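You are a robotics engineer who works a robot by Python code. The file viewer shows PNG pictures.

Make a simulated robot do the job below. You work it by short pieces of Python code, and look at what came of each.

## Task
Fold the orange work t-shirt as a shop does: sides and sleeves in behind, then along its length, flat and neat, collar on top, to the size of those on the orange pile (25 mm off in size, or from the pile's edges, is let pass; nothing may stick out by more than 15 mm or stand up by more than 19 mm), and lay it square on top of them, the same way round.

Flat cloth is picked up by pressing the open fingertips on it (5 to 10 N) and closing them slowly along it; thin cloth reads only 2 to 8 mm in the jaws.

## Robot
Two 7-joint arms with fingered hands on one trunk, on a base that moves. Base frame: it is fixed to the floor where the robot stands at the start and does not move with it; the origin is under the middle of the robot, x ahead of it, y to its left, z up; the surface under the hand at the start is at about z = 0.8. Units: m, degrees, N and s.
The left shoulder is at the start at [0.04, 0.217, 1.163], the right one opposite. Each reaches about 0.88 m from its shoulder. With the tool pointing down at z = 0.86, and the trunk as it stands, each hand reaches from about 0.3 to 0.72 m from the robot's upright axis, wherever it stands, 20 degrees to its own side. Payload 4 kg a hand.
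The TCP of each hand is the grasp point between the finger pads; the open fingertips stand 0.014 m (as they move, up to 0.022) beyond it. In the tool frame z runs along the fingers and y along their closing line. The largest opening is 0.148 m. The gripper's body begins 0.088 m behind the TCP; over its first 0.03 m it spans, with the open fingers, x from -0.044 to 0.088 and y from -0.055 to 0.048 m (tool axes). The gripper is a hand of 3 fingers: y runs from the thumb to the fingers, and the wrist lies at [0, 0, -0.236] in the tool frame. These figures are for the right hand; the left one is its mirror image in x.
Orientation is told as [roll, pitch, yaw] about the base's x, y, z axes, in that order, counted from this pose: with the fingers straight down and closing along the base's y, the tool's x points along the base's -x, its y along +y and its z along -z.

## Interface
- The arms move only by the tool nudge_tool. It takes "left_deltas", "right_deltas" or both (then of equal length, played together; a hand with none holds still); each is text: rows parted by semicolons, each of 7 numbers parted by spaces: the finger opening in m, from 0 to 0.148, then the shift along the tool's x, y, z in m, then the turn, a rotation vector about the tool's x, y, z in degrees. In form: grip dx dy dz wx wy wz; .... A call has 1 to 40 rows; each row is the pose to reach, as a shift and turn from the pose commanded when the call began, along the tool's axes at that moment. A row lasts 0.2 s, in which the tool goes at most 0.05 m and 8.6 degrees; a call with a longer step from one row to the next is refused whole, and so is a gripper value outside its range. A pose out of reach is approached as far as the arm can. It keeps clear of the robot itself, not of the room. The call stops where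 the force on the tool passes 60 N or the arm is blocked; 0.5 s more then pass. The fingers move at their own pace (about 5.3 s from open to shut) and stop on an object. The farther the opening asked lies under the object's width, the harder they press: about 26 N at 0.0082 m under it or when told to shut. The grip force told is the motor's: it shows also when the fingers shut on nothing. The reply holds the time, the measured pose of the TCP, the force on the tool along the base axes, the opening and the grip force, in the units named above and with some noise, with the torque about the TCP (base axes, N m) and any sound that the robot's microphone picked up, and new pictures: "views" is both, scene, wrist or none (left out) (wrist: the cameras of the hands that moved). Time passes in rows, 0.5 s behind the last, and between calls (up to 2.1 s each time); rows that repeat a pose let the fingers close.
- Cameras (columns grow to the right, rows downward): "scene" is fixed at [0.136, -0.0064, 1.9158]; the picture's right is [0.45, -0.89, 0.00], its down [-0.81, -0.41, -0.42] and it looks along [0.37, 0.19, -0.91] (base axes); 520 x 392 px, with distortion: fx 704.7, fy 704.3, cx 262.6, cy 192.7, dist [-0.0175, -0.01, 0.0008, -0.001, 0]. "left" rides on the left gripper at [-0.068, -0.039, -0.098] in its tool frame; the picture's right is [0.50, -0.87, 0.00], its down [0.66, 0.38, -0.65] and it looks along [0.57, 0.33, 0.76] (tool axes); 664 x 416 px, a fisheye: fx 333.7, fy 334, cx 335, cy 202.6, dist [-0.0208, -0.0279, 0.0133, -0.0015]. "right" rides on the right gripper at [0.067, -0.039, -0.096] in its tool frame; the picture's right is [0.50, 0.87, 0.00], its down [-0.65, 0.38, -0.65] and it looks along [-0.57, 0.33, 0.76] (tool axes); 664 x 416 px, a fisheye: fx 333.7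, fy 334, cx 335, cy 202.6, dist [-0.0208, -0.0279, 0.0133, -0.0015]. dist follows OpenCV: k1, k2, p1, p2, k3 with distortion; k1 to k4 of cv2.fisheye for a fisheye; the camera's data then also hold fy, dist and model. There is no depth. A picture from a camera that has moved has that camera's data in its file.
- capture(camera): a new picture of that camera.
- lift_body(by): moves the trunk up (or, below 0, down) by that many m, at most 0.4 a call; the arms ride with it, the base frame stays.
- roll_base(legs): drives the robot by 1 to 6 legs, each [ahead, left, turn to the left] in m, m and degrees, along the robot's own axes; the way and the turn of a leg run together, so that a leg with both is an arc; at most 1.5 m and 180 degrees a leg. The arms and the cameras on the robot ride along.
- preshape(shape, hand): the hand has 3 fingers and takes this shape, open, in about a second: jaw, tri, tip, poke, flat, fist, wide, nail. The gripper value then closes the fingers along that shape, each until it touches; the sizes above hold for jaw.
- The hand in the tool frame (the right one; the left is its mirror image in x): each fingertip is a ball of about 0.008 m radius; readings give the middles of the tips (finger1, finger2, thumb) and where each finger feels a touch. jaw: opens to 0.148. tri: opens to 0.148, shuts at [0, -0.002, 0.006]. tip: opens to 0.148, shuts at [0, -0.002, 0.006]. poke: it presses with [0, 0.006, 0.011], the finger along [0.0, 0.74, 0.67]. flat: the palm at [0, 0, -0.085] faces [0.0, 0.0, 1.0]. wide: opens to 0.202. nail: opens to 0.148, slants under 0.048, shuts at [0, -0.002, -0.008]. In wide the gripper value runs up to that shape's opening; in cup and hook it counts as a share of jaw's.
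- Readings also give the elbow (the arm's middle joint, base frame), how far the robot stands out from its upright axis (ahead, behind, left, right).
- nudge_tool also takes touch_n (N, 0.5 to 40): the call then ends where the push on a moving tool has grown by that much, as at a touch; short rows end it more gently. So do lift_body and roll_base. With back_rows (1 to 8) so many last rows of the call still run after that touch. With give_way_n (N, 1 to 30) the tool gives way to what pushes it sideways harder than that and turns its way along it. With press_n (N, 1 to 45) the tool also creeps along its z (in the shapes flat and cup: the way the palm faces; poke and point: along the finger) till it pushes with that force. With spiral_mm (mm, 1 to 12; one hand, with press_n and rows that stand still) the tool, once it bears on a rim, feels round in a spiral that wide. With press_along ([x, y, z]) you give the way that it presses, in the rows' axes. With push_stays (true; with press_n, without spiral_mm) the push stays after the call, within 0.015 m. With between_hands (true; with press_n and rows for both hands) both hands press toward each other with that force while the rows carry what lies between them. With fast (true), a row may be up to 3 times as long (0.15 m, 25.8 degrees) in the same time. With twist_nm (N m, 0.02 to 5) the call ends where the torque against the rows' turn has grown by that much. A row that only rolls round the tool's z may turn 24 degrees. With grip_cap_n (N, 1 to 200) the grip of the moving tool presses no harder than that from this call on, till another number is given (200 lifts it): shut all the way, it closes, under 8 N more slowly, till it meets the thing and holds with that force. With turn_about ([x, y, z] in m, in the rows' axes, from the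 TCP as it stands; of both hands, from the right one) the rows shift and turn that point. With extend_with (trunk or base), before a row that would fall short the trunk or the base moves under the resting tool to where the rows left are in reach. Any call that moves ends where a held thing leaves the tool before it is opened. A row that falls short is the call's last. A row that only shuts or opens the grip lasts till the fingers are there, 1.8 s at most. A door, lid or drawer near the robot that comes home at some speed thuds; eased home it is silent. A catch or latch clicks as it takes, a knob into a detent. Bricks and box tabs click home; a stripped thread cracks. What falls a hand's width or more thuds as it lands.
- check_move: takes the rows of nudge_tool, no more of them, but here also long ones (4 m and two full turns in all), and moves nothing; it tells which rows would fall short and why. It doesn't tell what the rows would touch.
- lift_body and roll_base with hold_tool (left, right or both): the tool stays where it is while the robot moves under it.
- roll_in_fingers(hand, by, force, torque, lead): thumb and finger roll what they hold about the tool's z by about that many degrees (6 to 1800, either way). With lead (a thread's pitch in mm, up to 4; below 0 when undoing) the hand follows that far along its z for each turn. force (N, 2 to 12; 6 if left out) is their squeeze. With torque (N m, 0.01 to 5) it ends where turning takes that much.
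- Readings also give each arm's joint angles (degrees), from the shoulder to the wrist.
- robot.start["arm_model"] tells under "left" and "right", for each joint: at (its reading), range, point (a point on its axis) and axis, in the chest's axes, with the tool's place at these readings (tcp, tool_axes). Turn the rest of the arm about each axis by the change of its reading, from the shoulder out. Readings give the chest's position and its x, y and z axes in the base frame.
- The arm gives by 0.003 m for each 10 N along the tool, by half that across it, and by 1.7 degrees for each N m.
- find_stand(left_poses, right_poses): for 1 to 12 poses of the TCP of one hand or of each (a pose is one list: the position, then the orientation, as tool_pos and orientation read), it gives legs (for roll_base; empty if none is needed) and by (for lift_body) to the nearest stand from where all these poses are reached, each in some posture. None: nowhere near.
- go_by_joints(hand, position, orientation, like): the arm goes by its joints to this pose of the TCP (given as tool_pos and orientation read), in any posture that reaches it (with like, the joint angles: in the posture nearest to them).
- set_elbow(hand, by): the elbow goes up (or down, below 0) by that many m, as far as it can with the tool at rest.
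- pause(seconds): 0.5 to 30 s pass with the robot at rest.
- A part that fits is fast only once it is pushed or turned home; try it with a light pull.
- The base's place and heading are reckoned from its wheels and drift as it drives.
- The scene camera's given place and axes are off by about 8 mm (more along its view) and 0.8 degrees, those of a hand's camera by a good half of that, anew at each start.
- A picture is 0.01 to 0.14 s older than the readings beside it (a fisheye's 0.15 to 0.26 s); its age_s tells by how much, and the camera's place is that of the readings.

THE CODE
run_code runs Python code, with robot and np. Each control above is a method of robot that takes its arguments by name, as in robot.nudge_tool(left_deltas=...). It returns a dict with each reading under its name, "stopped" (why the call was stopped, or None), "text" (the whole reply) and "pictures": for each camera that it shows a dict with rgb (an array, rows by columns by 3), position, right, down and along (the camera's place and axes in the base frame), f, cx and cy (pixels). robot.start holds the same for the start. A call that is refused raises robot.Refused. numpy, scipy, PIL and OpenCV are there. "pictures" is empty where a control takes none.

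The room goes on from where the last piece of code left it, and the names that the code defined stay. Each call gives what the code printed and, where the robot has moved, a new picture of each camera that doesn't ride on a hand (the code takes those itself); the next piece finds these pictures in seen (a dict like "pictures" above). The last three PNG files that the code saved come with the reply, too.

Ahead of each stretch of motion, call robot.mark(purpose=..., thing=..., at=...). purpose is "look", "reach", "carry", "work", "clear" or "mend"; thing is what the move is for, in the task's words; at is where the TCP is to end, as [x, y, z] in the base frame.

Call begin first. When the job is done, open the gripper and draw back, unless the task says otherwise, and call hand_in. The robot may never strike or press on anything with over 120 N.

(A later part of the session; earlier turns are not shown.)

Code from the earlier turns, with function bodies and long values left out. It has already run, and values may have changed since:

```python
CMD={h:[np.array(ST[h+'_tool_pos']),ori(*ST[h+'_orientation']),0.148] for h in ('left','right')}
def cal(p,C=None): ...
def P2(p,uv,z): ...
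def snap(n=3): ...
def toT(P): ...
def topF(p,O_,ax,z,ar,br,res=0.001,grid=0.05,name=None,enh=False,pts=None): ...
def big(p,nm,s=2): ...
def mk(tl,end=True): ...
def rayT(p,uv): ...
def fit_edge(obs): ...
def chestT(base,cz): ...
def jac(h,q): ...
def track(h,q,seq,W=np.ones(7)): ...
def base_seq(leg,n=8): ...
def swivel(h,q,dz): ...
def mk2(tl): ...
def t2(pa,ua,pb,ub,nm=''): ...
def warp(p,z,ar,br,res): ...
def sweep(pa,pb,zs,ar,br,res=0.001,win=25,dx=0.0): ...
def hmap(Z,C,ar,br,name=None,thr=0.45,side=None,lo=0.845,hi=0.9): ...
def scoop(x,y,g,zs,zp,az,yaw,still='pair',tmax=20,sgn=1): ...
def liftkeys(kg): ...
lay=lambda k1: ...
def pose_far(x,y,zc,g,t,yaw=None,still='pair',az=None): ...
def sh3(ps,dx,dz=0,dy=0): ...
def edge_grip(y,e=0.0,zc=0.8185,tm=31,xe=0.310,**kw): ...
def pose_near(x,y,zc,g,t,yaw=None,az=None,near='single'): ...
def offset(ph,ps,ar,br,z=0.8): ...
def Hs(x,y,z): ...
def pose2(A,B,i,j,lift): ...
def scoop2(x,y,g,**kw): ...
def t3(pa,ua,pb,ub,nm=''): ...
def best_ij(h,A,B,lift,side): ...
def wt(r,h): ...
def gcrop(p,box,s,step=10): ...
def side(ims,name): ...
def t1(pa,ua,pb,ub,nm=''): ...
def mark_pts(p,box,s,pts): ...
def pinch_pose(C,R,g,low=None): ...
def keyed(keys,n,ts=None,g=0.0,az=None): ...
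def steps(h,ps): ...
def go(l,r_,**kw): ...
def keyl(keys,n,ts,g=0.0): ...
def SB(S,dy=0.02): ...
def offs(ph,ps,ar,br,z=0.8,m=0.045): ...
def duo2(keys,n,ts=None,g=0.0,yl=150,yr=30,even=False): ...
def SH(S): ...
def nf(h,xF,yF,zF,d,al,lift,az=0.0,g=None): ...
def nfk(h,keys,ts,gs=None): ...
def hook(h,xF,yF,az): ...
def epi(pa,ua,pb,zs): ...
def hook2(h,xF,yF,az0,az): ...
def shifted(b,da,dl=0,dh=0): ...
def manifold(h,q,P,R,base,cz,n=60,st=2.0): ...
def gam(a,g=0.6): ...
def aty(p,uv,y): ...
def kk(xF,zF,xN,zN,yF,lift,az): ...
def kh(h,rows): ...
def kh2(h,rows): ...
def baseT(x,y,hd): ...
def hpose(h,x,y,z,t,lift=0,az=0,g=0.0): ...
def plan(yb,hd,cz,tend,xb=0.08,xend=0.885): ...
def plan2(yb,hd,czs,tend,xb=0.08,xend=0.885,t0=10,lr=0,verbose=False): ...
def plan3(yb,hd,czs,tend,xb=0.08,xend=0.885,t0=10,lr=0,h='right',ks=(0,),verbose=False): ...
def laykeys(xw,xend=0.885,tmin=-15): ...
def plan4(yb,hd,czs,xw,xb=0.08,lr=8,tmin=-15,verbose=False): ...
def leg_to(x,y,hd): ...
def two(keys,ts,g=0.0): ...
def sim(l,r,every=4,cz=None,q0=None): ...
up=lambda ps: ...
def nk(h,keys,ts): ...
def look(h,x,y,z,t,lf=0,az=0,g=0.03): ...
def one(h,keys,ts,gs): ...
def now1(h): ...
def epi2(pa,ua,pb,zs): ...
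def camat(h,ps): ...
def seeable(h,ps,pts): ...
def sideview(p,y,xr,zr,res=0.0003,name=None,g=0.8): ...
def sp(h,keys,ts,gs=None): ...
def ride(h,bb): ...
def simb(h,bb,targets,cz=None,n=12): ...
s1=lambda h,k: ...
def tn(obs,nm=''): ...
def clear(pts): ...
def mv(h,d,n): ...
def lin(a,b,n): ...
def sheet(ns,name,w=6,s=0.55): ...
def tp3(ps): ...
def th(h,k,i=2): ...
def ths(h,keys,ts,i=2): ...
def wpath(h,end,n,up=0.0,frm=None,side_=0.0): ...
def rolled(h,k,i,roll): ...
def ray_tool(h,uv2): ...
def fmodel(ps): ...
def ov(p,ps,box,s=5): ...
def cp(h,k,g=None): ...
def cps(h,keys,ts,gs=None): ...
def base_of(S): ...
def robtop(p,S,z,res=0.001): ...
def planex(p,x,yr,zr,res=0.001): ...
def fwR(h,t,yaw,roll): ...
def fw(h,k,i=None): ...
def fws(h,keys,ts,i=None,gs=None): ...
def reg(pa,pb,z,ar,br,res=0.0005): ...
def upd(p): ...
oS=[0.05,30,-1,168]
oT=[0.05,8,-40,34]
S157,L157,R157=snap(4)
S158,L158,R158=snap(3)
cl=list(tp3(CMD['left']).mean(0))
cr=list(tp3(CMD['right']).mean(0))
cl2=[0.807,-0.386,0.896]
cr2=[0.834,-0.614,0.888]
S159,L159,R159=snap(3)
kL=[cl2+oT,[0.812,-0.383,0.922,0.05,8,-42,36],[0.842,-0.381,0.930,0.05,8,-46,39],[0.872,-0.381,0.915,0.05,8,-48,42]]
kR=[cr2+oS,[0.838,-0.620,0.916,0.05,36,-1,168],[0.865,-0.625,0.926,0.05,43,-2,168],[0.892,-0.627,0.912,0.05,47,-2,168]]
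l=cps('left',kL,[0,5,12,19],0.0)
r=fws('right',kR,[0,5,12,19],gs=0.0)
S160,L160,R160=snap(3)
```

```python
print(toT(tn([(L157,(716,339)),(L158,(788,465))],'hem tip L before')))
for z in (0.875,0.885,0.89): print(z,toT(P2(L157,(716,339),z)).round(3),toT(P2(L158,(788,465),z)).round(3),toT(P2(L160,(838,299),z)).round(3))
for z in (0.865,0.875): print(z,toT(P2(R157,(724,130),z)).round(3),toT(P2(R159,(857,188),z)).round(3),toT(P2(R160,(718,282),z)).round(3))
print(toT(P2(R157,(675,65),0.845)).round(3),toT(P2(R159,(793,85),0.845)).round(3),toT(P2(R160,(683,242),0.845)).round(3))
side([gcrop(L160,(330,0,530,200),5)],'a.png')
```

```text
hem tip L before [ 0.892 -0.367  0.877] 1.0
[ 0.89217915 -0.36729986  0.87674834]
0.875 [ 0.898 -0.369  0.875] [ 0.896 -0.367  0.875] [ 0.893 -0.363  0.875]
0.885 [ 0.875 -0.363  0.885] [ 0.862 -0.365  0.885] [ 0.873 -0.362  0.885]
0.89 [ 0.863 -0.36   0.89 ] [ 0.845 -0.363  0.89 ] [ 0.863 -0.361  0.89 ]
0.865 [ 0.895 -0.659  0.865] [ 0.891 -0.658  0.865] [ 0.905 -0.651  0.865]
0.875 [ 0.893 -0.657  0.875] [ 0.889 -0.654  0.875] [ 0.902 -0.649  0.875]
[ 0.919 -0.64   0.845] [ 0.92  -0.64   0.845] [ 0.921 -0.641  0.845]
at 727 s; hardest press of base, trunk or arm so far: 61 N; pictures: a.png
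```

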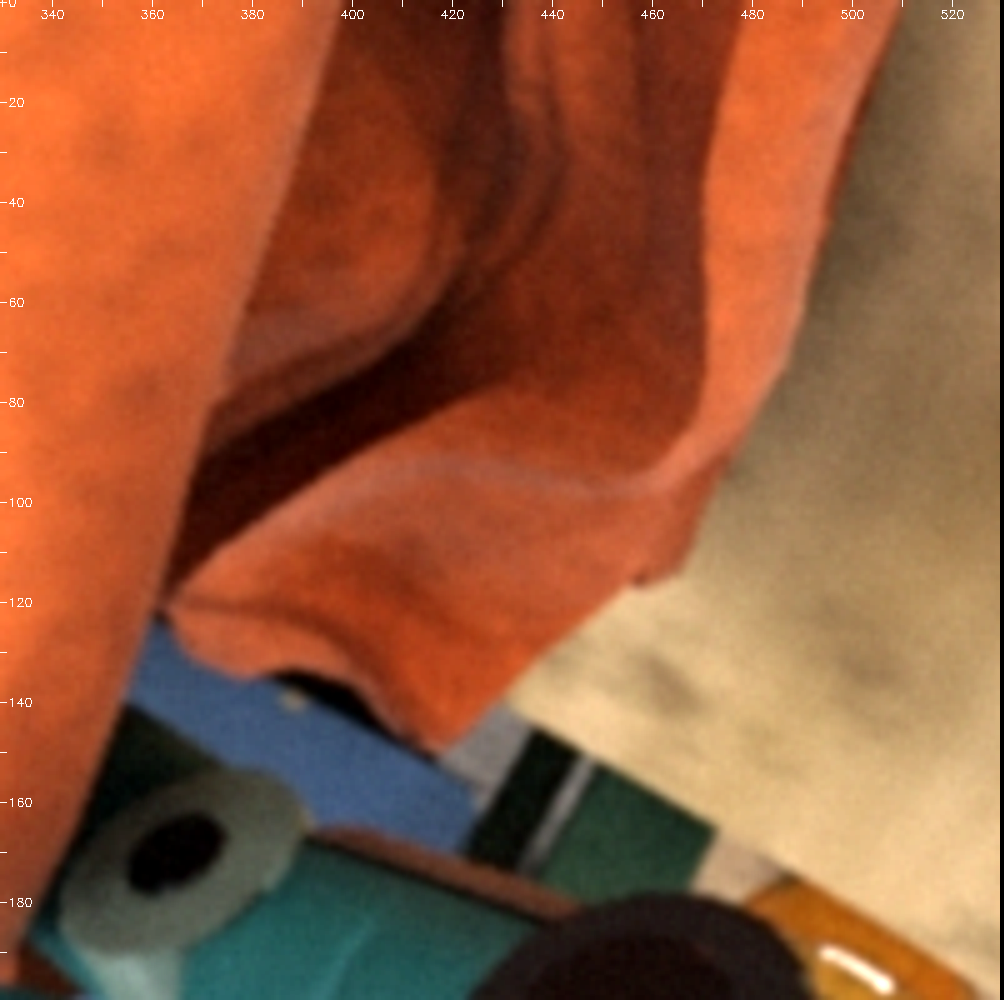

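```python
print(toT(P2(R160,(35,121),0.905)).round(3),toT(P2(R160,(440,125),0.91)).round(3))
kL=[[0.842,-0.381,0.930,0.05,8,-46,39],[0.858,-0.381,0.945,0.05,8,-48,42],[0.871,-0.381,0.925,0.05,8,-48,42],[0.874,-0.381,0.897,0.05,8,-48,42]]
kR=[[0.865,-0.625,0.926,0.05,43,-2,168],[0.876,-0.627,0.943,0.05,47,-2,168],[0.886,-0.628,0.922,0.05,47,-2,168],[0.889,-0.628,0.892,0.05,47,-2,168]]
l=cps('left',kL,[0,5,10,15],0.0); r=fws('right',kR,[0,5,10,15],gs=0.0); sim(l,r,every=2)
res=go(l,r); S161,L161,R161=snap(3); big(L161,'b'); big(R161,'c')
side([topF(p,(0,0),8.7,0.88,(0.76,0.98),(-0.69,-0.38),0.0004,0.02,enh=True) for p in (R161,)],'a.png')
```

```text
[ 0.911 -0.404  0.905] [ 0.917 -0.564  0.91 ]
left j4min 38.0 err 0.0 margin 14.0 j 7 clear 0.55 end [  77.    7.  -70.   38. -119.   50.  148.]
right j4min 32.0 err 0.0 margin 30.0 j 4 clear 0.136 end [  85.   16.  -98.   32. -110.   42.  -69.]
[0.138, 0.136, 0.137, 0.142, 0.148, 0.152, 0.155, 0.159]
t 731.3 stopped None
left [0.9191, -0.2426, 0.9003] [47.9, 8.0, -129.2] F [-1.7, 0.9, -0.4] gap 0.0 gf 7.7 q [77.7, 7.4, -70.2, 40.2, -120.5, 50.7, 149.8]
   tips [[-0.0094, 0.0072, 0.0072], [0.0083, 0.007, 0.0079], [-0.0004, -0.0079, 0.0069]] elbow [0.504, -0.044, 1.062]
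right [0.9689, -0.4879, 0.896] [-12.6, 45.7, 169.6] F [-0.9, -2.5, 0.5] gap 0.0 gf 7.7 q [86.0, 17.6, -98.5, 36.0, -112.5, 41.8, -65.2]
   tips [[0.0063, 0.005, 0.0076], [-0.0055, 0.0047, 0.0067], [0.0002, -0.0106, 0.0069]] elbow [0.523, -0.578, 1.101]
base [0.1182, -0.2942, 2.4] chest [0.122, -0.2964, 1.1293]
   left joints allow a turn about the tool's z of [320.0, -30.0]
   right joints allow a turn about the tool's z of [250.0, -100.0]
   hardest press of base, trunk or arm so far 61 N
   stops so far 1
at 732 s; hardest press of base, trunk or arm so far: 61 N; pictures: scene, b.png, c.png, a.png
```

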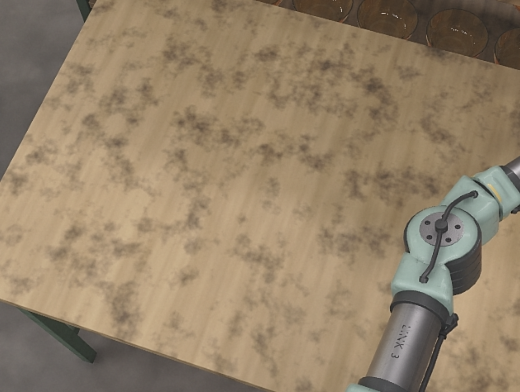

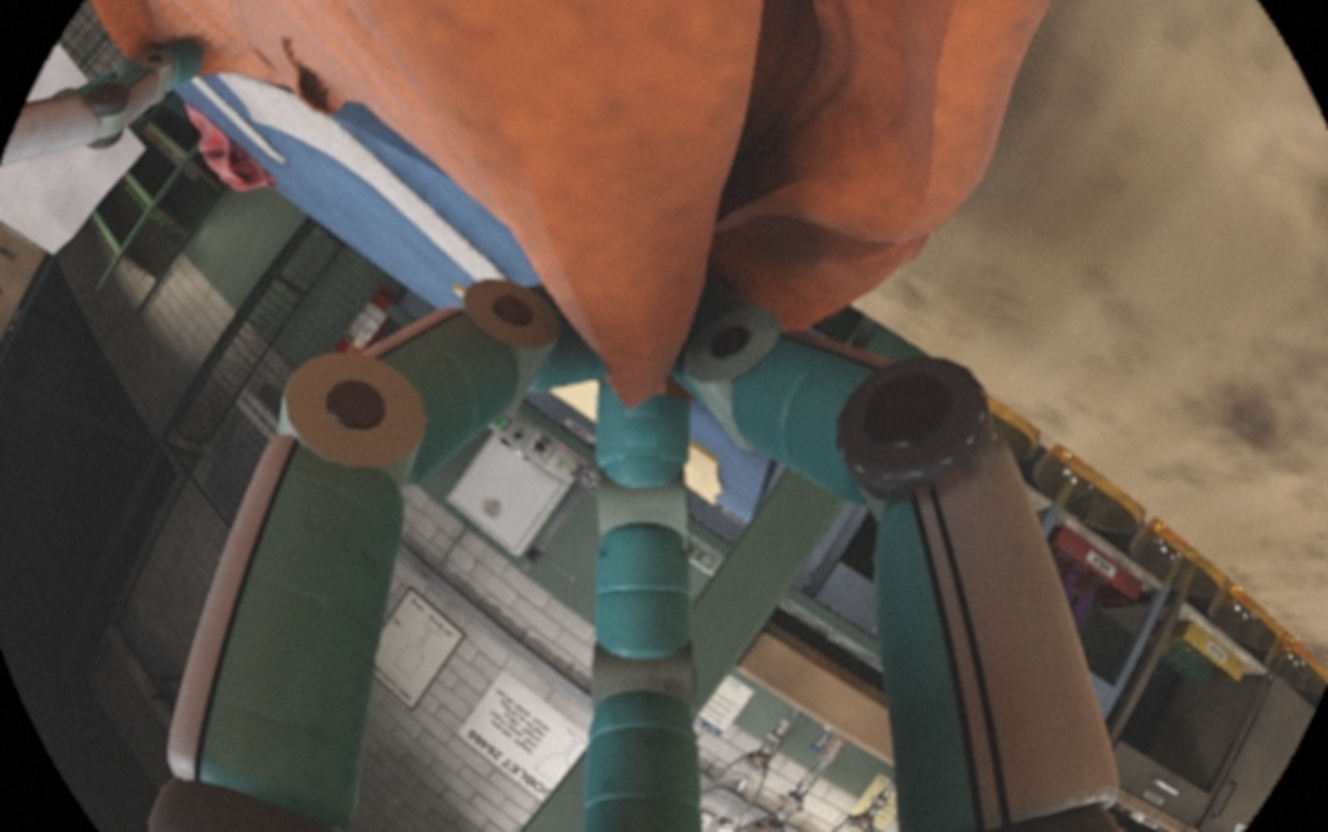

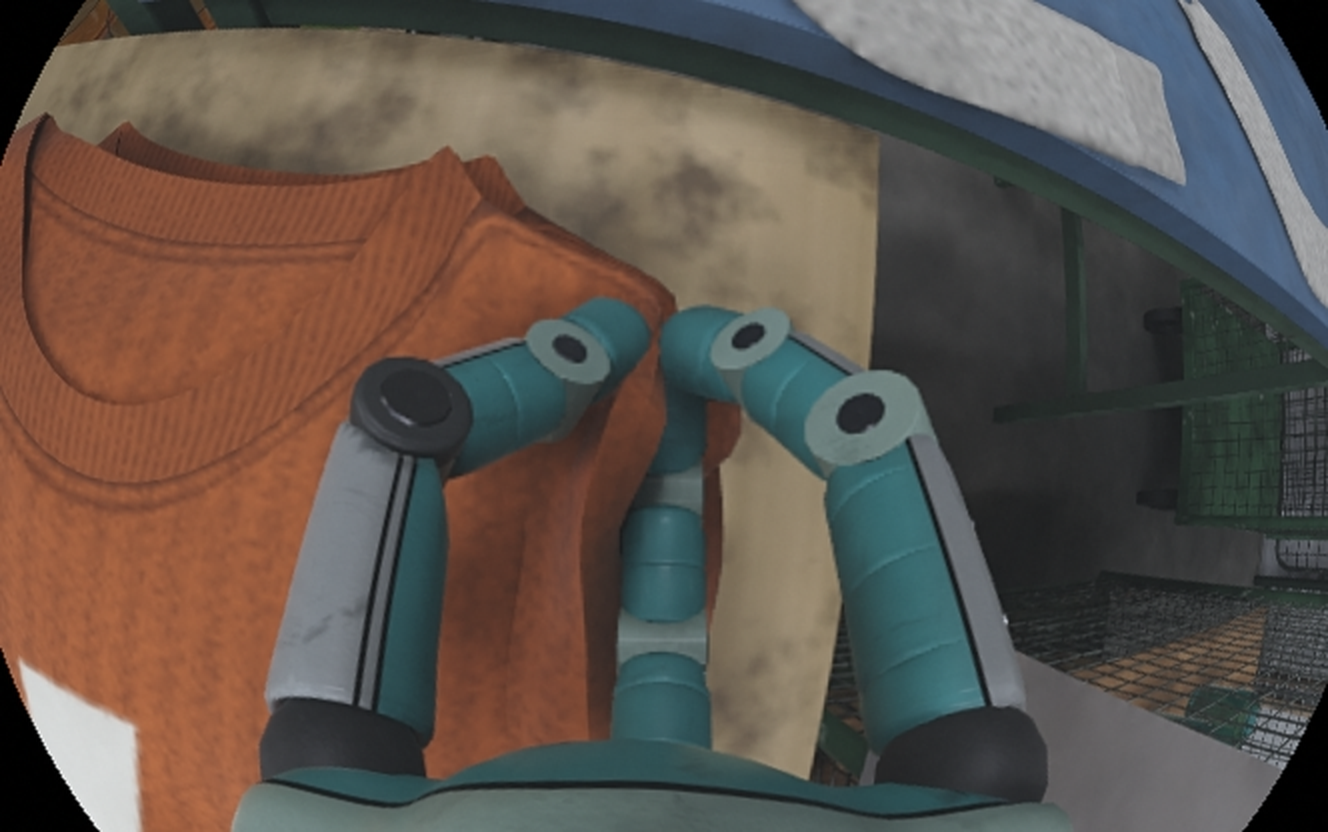

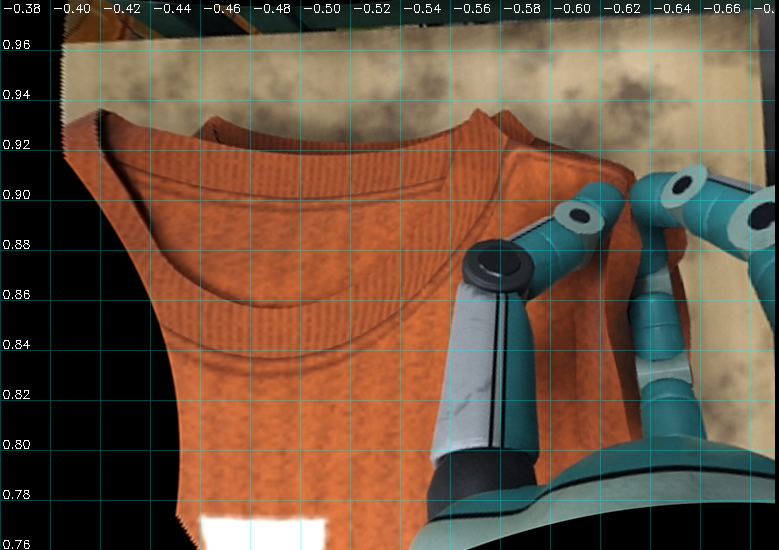

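```python
kL=[[0.874,-0.381,0.897,0.05,8,-48,42],[0.880,-0.383,0.922,0.05,8,-50,43],[0.889,-0.385,0.912,0.05,8,-50,43],[0.889,-0.385,0.893,0.05,8,-50,43]]
kR=[[0.889,-0.628,0.892,0.05,47,-2,168],[0.895,-0.630,0.918,0.05,50,-2,168],[0.903,-0.632,0.908,0.05,50,-2,168],[0.903,-0.632,0.888,0.05,50,-2,168]]
l=cps('left',kL,[0,4,7,11],0.0); r=fws('right',kR,[0,4,7,11],gs=0.0); sim(l,r,every=2)
res=go(l,r); S162,L162,R162=snap(3); big(L162,'b'); big(R162,'c')
side([topF(p,(0,0),8.7,0.878,(0.76,0.98),(-0.69,-0.38),0.0004,0.02,enh=True) for p in (R162,)],'a.png')
```

```text
left j4min 28.0 err 0.0 margin 21.0 j 7 clear 0.548 end [  77.    2.  -66.   28. -115.   47.  140.]
right j4min 22.0 err 0.0 margin 20.0 j 4 clear 0.15 end [  83.   12.  -94.   22. -106.   37.  -77.]
[0.154, 0.15, 0.156, 0.167, 0.17, 0.174]
t 735.6 stopped None
left [0.9342, -0.244, 0.8963] [50.0, 8.1, -128.4] F [-1.5, 0.7, -0.6] gap 0.0 gf 7.9 q [77.5, 3.6, -67.1, 31.0, -116.5, 47.0, 142.7]
   tips [[-0.0094, 0.0072, 0.0072], [0.0083, 0.007, 0.0079], [-0.0004, -0.0079, 0.0069]] elbow [0.506, -0.067, 1.062]
right [0.9828, -0.4897, 0.8913] [-13.8, 48.6, 168.7] F [-1.6, -2.2, 0.4] gap 0.0 gf 7.8 q [83.8, 14.7, -95.9, 28.6, -109.8, 37.2, -69.7]
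   tips [[0.0063, 0.005, 0.0076], [-0.0055, 0.0047, 0.0067], [0.0002, -0.0106, 0.0069]] elbow [0.525, -0.559, 1.088]
base [0.1182, -0.2942, 2.4] chest [0.122, -0.2965, 1.1293]
   left joints allow a turn about the tool's z of [310.0, -30.0]
   right joints allow a turn about the tool's z of [250.0, -100.0]
   hardest press of base, trunk or arm so far 61 N
   stops so far 1
at 736 s; hardest press of base, trunk or arm so far: 61 N; pictures: scene, b.png, c.png, a.png
```

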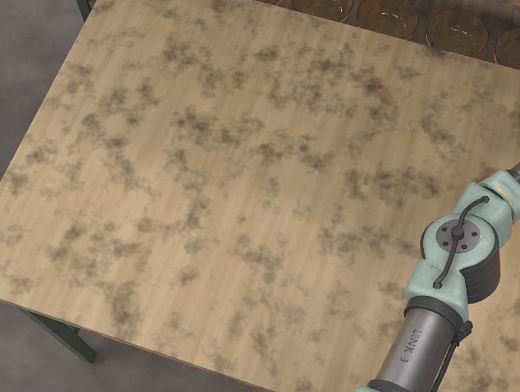

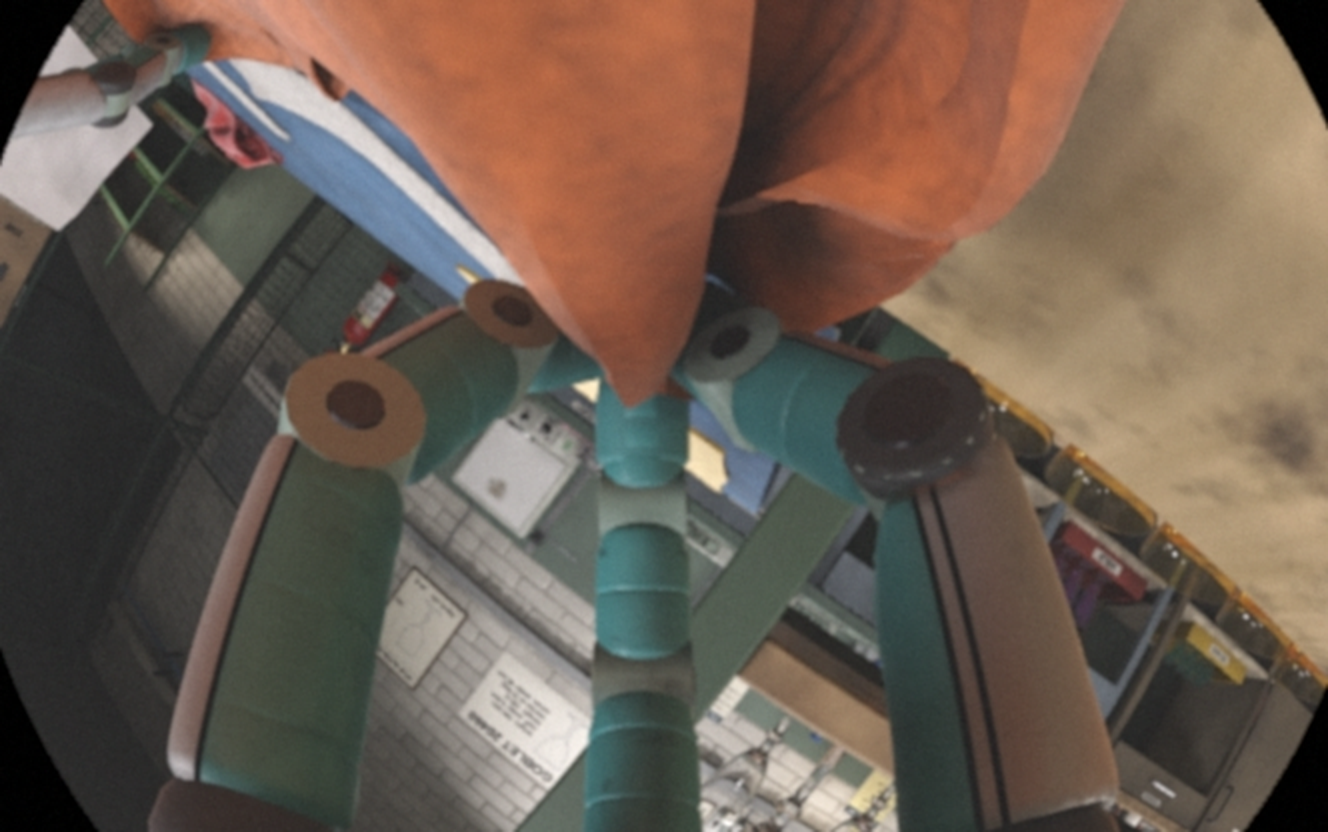

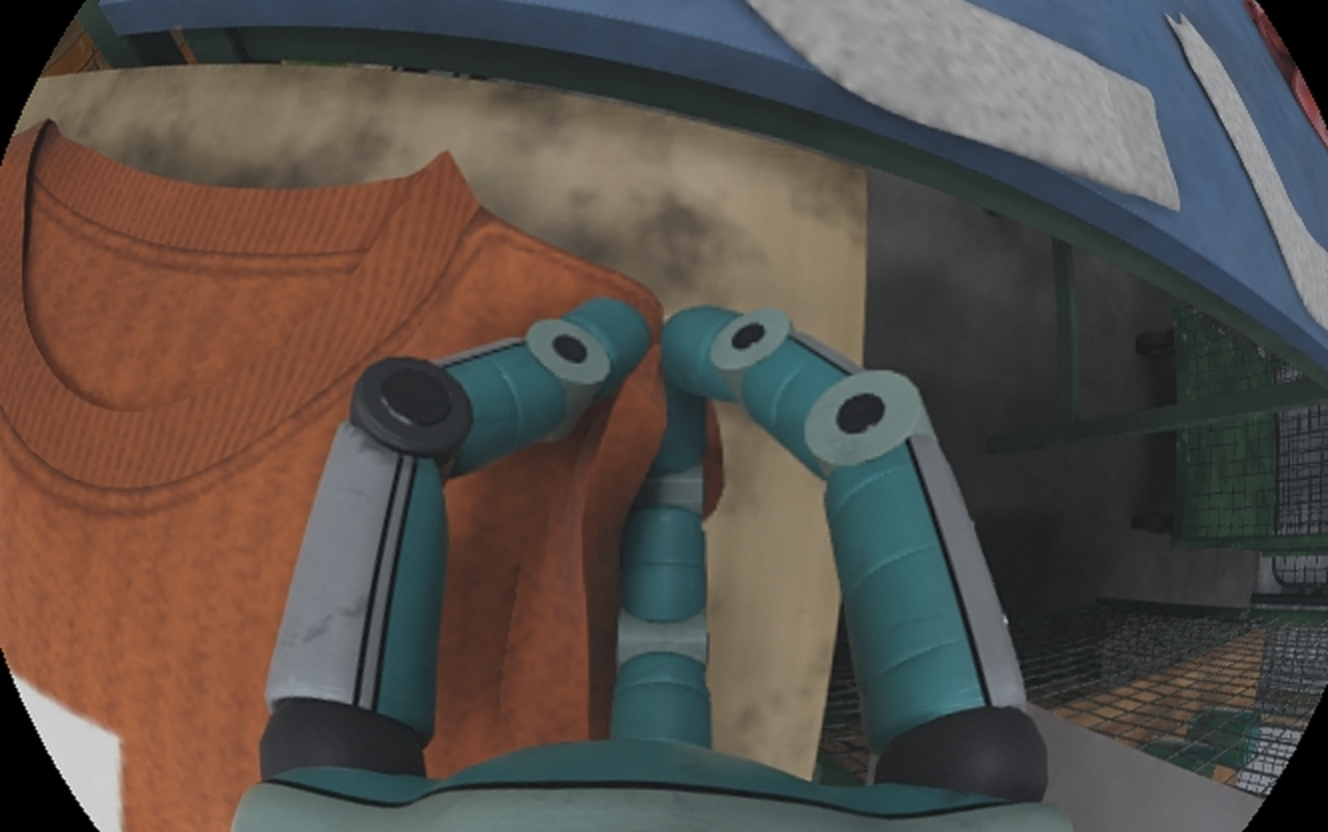

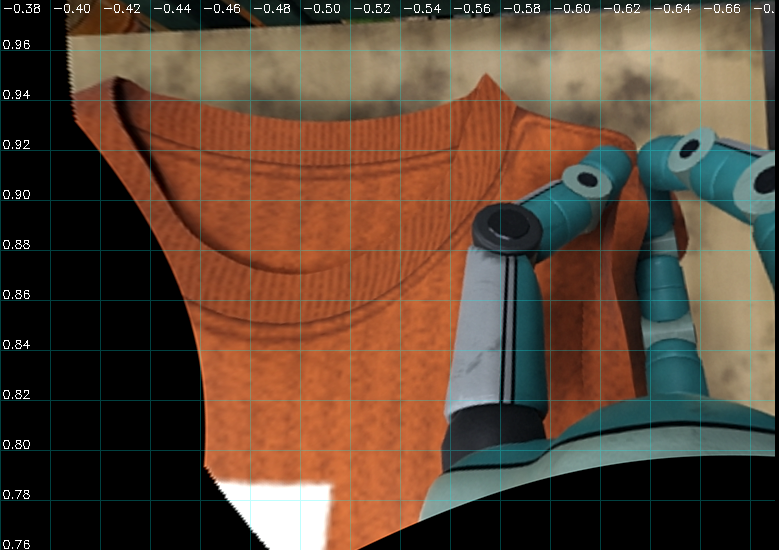

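```python
oS2=[50,-2,168]; oT2=[8,-50,43]
pr=list(tp3(CMD['right'])[1]); pl=list(tp3(CMD['left'])[2]); print(np.round(pr,3),np.round(pl,3))
gs=[0.012,0.018,0.024,0.029,0.035,0.04,0.046,0.051,0.056,0.061,0.066]
r=fws('right',[pr+[0.003]+oS2,[pr[0]-0.004,pr[1]-0.004,pr[2]+0.003,0.024]+oS2,[0.885,-0.664,0.888,0.046]+oS2,[0.872,-0.668,0.92,0.066,48,-2,168]],[0,3,7,11],1,gs)
l=ths('left',[pl+[0.021]+oT2,[pl[0]-0.003,pl[1]+0.005,pl[2]+0.002,0.035]+oT2,[0.870,-0.342,0.892,0.054]+oT2,[0.85,-0.32,0.925,0.072,8,-48,41]],[0,3,7,11]); l=[(P,R,g) for (P,R,_),g in zip(l,gs)]
r+=wpath('right',fw('right',[0.835,-0.515,1.0,0.125,38,0,152]),13,frm=r[-1],up=0.01)
l+=wpath('left',s1('left',[0.665,-0.335,0.995,0.10,0,-25,2]),13,frm=l[-1])
sim(l,r,every=2); print(steps('left',l),steps('right',r))
robot.mark(purpose="clear",thing="orange t-shirt, shoulders",at=[float(v) for v in r[-1][0]])
res=go(l[:11],r[:11],quiet=True); S163,L163,R163=snap(3)
res=go(l[11:],r[11:]); S164,L164,R164=snap(4); big(L164,'b'); big(R164,'c')
side([topF(p,(0,0),8.7,0.875,(0.55,0.98),(-0.69,-0.31),0.0005,0.02,enh=True) for p in (L164,R164)],'a.png')
```

```text
[ 0.898 -0.634  0.882] [ 0.886 -0.38   0.887]
left j4min 26.0 err 0.0 margin 21.0 j 7 clear 0.545 end [  93.   27.  -82.   78. -104.   94.  121.]
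right j4min -32.0 err 0.0028 margin -34.0 j 4 clear 0.162 end [  96.  -21.  -87.  -32. -101.   69. -101.]
[0.18, 0.182, 0.175, 0.163, 0.162, 0.162, 0.177, 0.198, 0.223, 0.249, 0.272, 0.287]
(np.float64(0.0198), np.float64(4.26)) (np.float64(0.0156), np.float64(1.7))
t 744.1 stopped None
left [0.7041, -0.2037, 0.9878] [25.0, 0.0, -169.4] F [-1.1, 0.4, -0.5] gap 0.0969 gf 0.1 q [93.4, 27.6, -81.5, 78.5, -104.9, 94.1, 121.0]
   tips [[-0.0503, 0.0303, 0.006], [0.0499, 0.0284, 0.0063], [0.0, -0.0575, 0.0058]] elbow [0.476, 0.079, 1.155]
right [0.8989, -0.3848, 1.004] [-20.0, 32.7, 154.8] F [-0.7, -1.7, 0.2] gap 0.1221 gf 0.0 q [101.7, 15.9, -103.2, 55.9, -116.4, 66.6, -40.8]
   tips [[0.061, 0.0351, 0.0066], [-0.0616, 0.0357, 0.0053], [-0.0005, -0.07, 0.0065]] elbow [0.52, -0.567, 1.1959]
base [0.1182, -0.2942, 2.4] chest [0.1216, -0.2956, 1.1293]
   left joints allow a turn about the tool's z of [290.0, -50.0]
   right joints allow a turn about the tool's z of [230.0, -130.0]
   hardest press of base, trunk or arm so far 61 N
   stops so far 1
at 744 s; hardest press of base, trunk or arm so far: 61 N; pictures: scene, b.png, c.png, a.png
```

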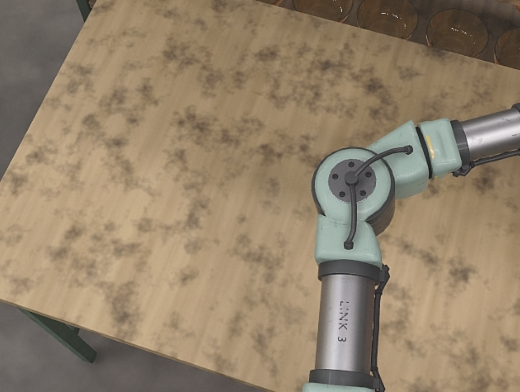

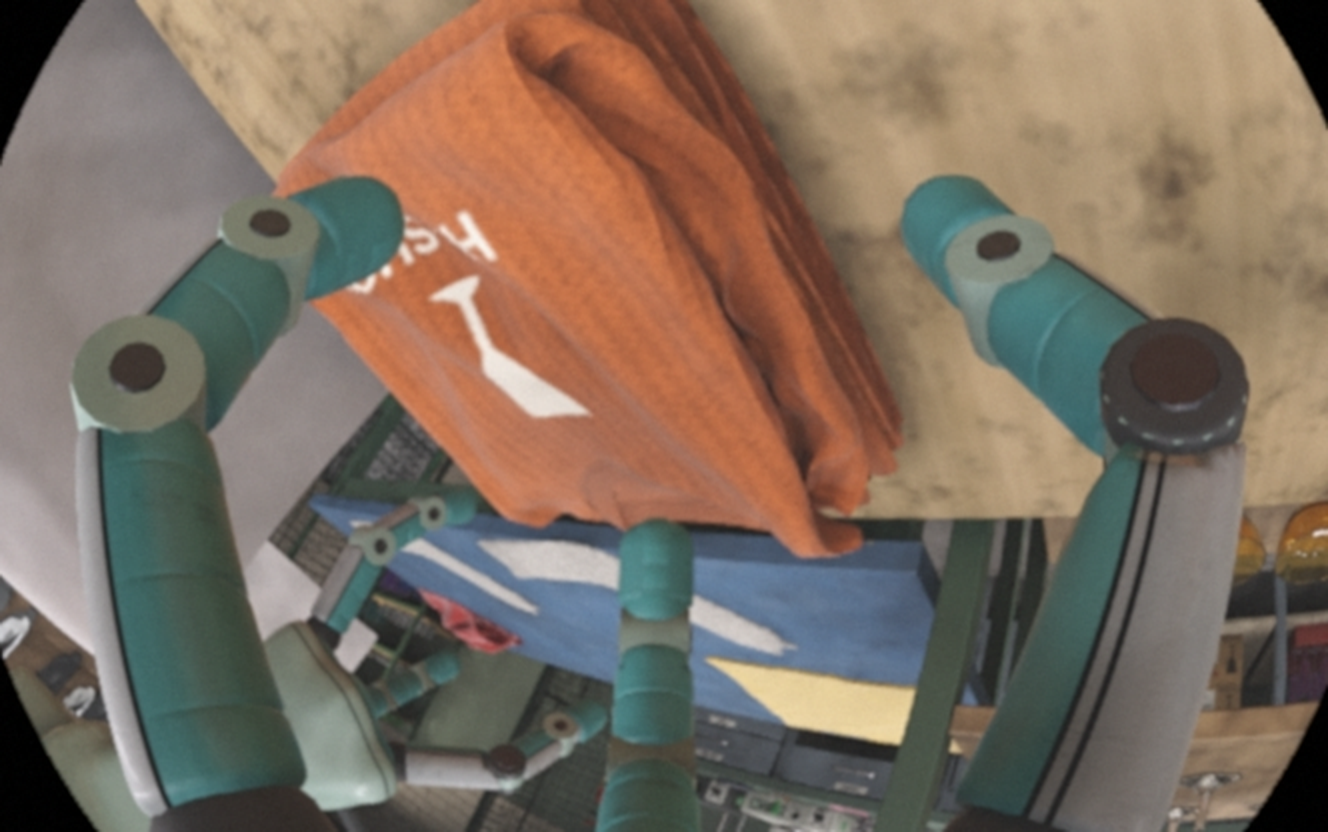

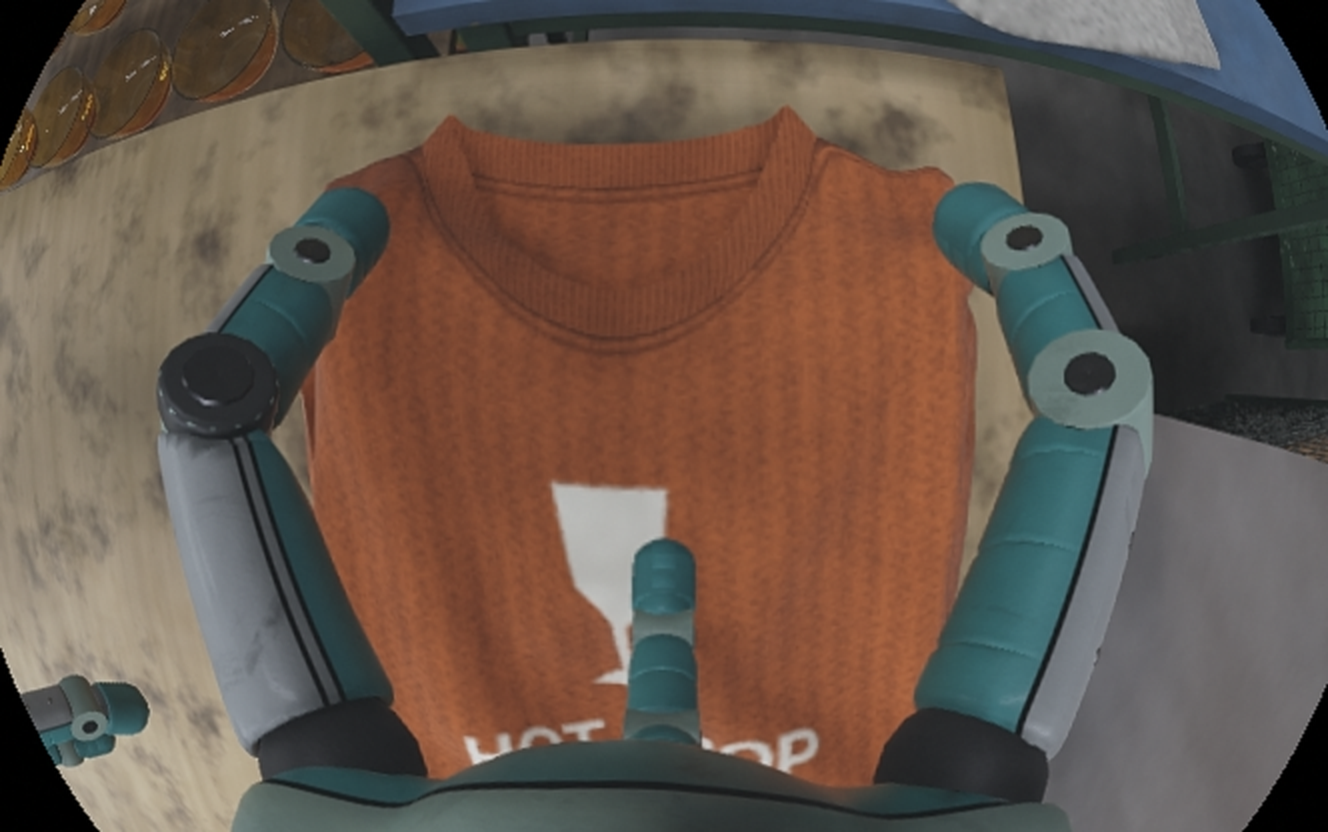

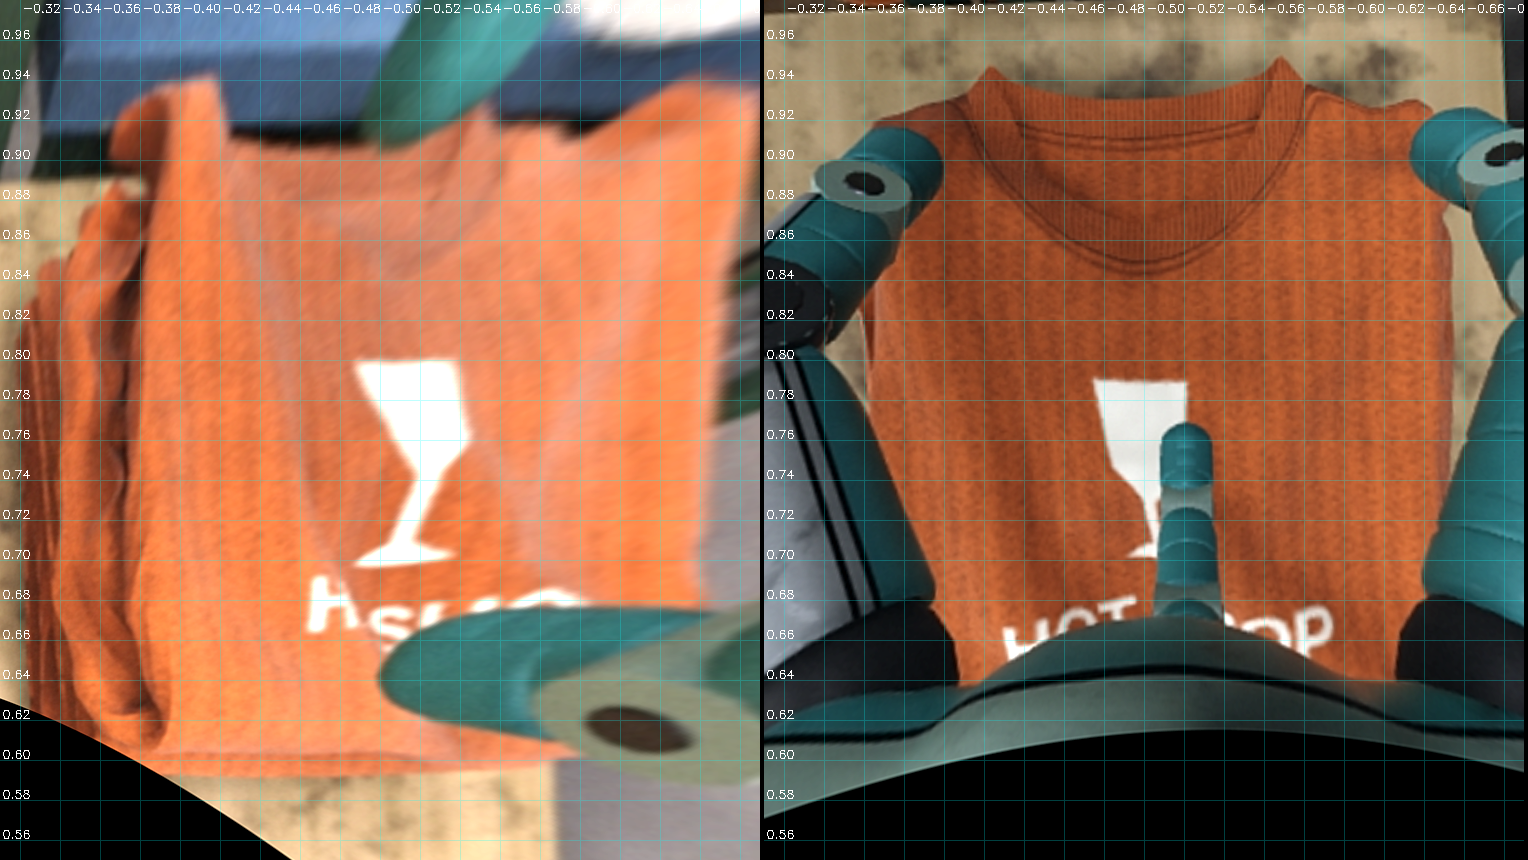

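```python
print(toT(cal(L164)['position']),toT(cal(R164)['position']))
for nm,a,b in (('glass TL',(590,413),(552,483)),('glass TR',(533,417),(668,490)),('H top l',(496,259),(464,738)),('foot L',(480,277),(592,682)),('collar R',(622,530),(788,106))): tn([(L164,a),(R164,b)],nm)
ar,br=(0.58,0.97),(-0.68,-0.32)
Z,C=sweep(R163,R164,np.arange(0.845,0.925,0.001),ar,br,win=17)
hmap(Z,C,ar,br,'a.png',thr=0.5,side=topF(R164,(0,0),8.7,0.885,ar,br,0.001,0.05),lo=0.85,hi=0.92)
side([gcrop(L164,(220,0,470,290),4)],'b.png'); big(L163,'c')
```

```text
[ 0.60092356 -0.2358292   1.05085164] [ 0.83618982 -0.51825232  1.14005632]
glass TL [ 0.791 -0.477  0.882] 0.9
glass TR [ 0.791 -0.522  0.884] 0.1
H top l [ 0.68  -0.437  0.898] 0.1
foot L [ 0.7   -0.491  0.872] 0.0
collar R [ 0.954 -0.573  0.863] 3.1
at 744 s; hardest press of base, trunk or arm so far: 61 N; pictures: a.png, b.png, c.png
```

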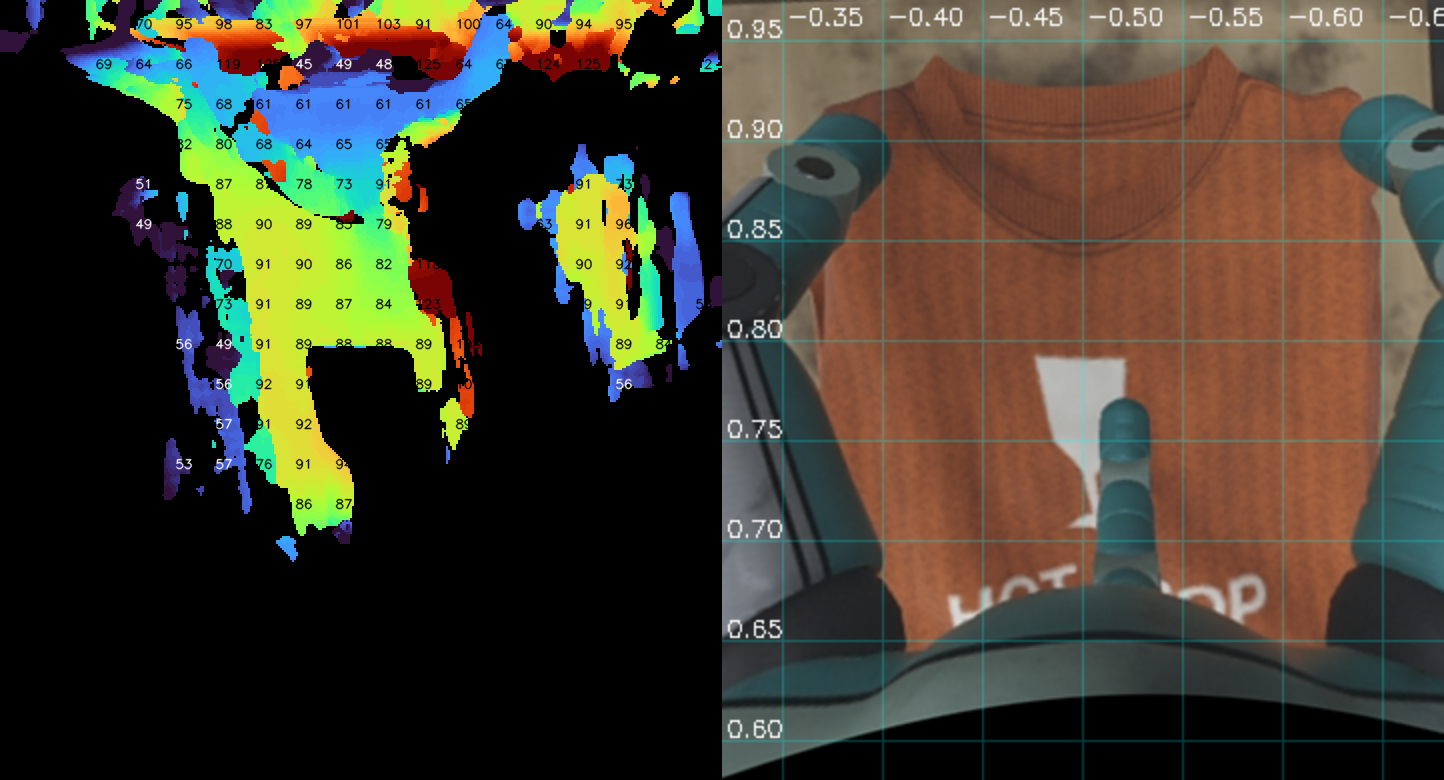

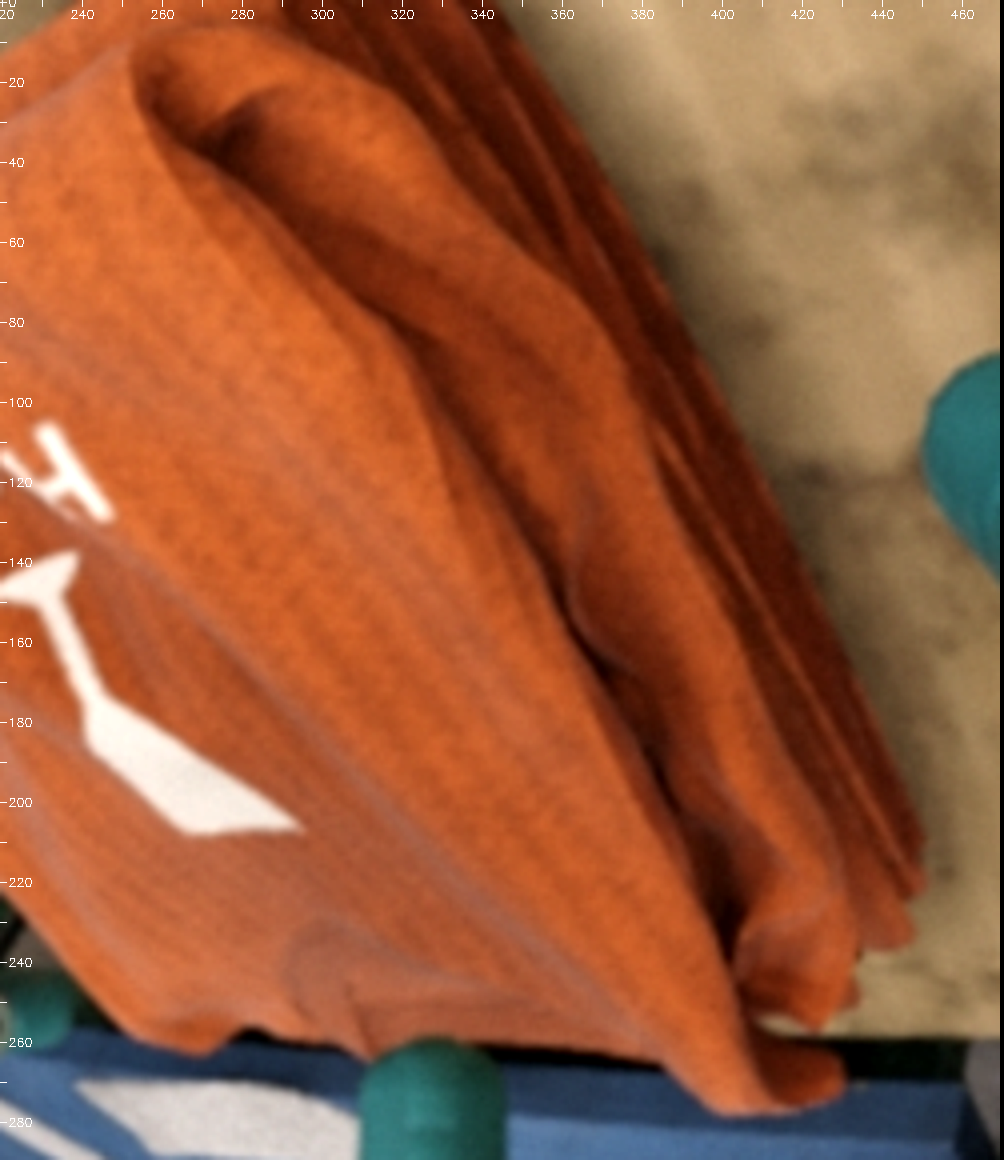

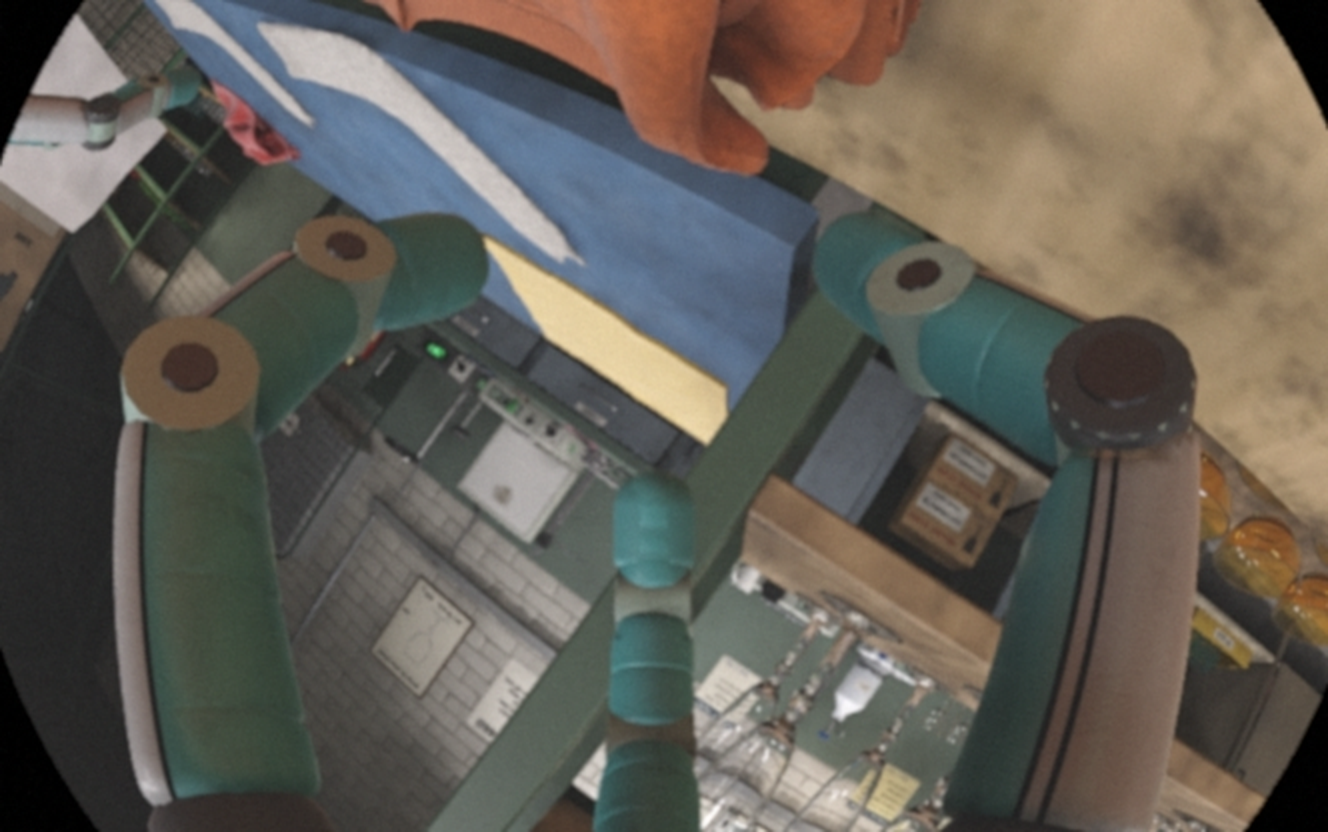

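```python
S165,L165,R165=snap(4)
big(L165,'a'); big(R165,'b')
im=topF(R165,(0,0),8.7,0.875,(0.54,1.0),(-0.72,-0.28),0.0005,grid=0.05,name='c.png',enh=True)
```

```text
at 744 s; hardest press of base, trunk or arm so far: 61 N; pictures: a.png, b.png, c.png
```

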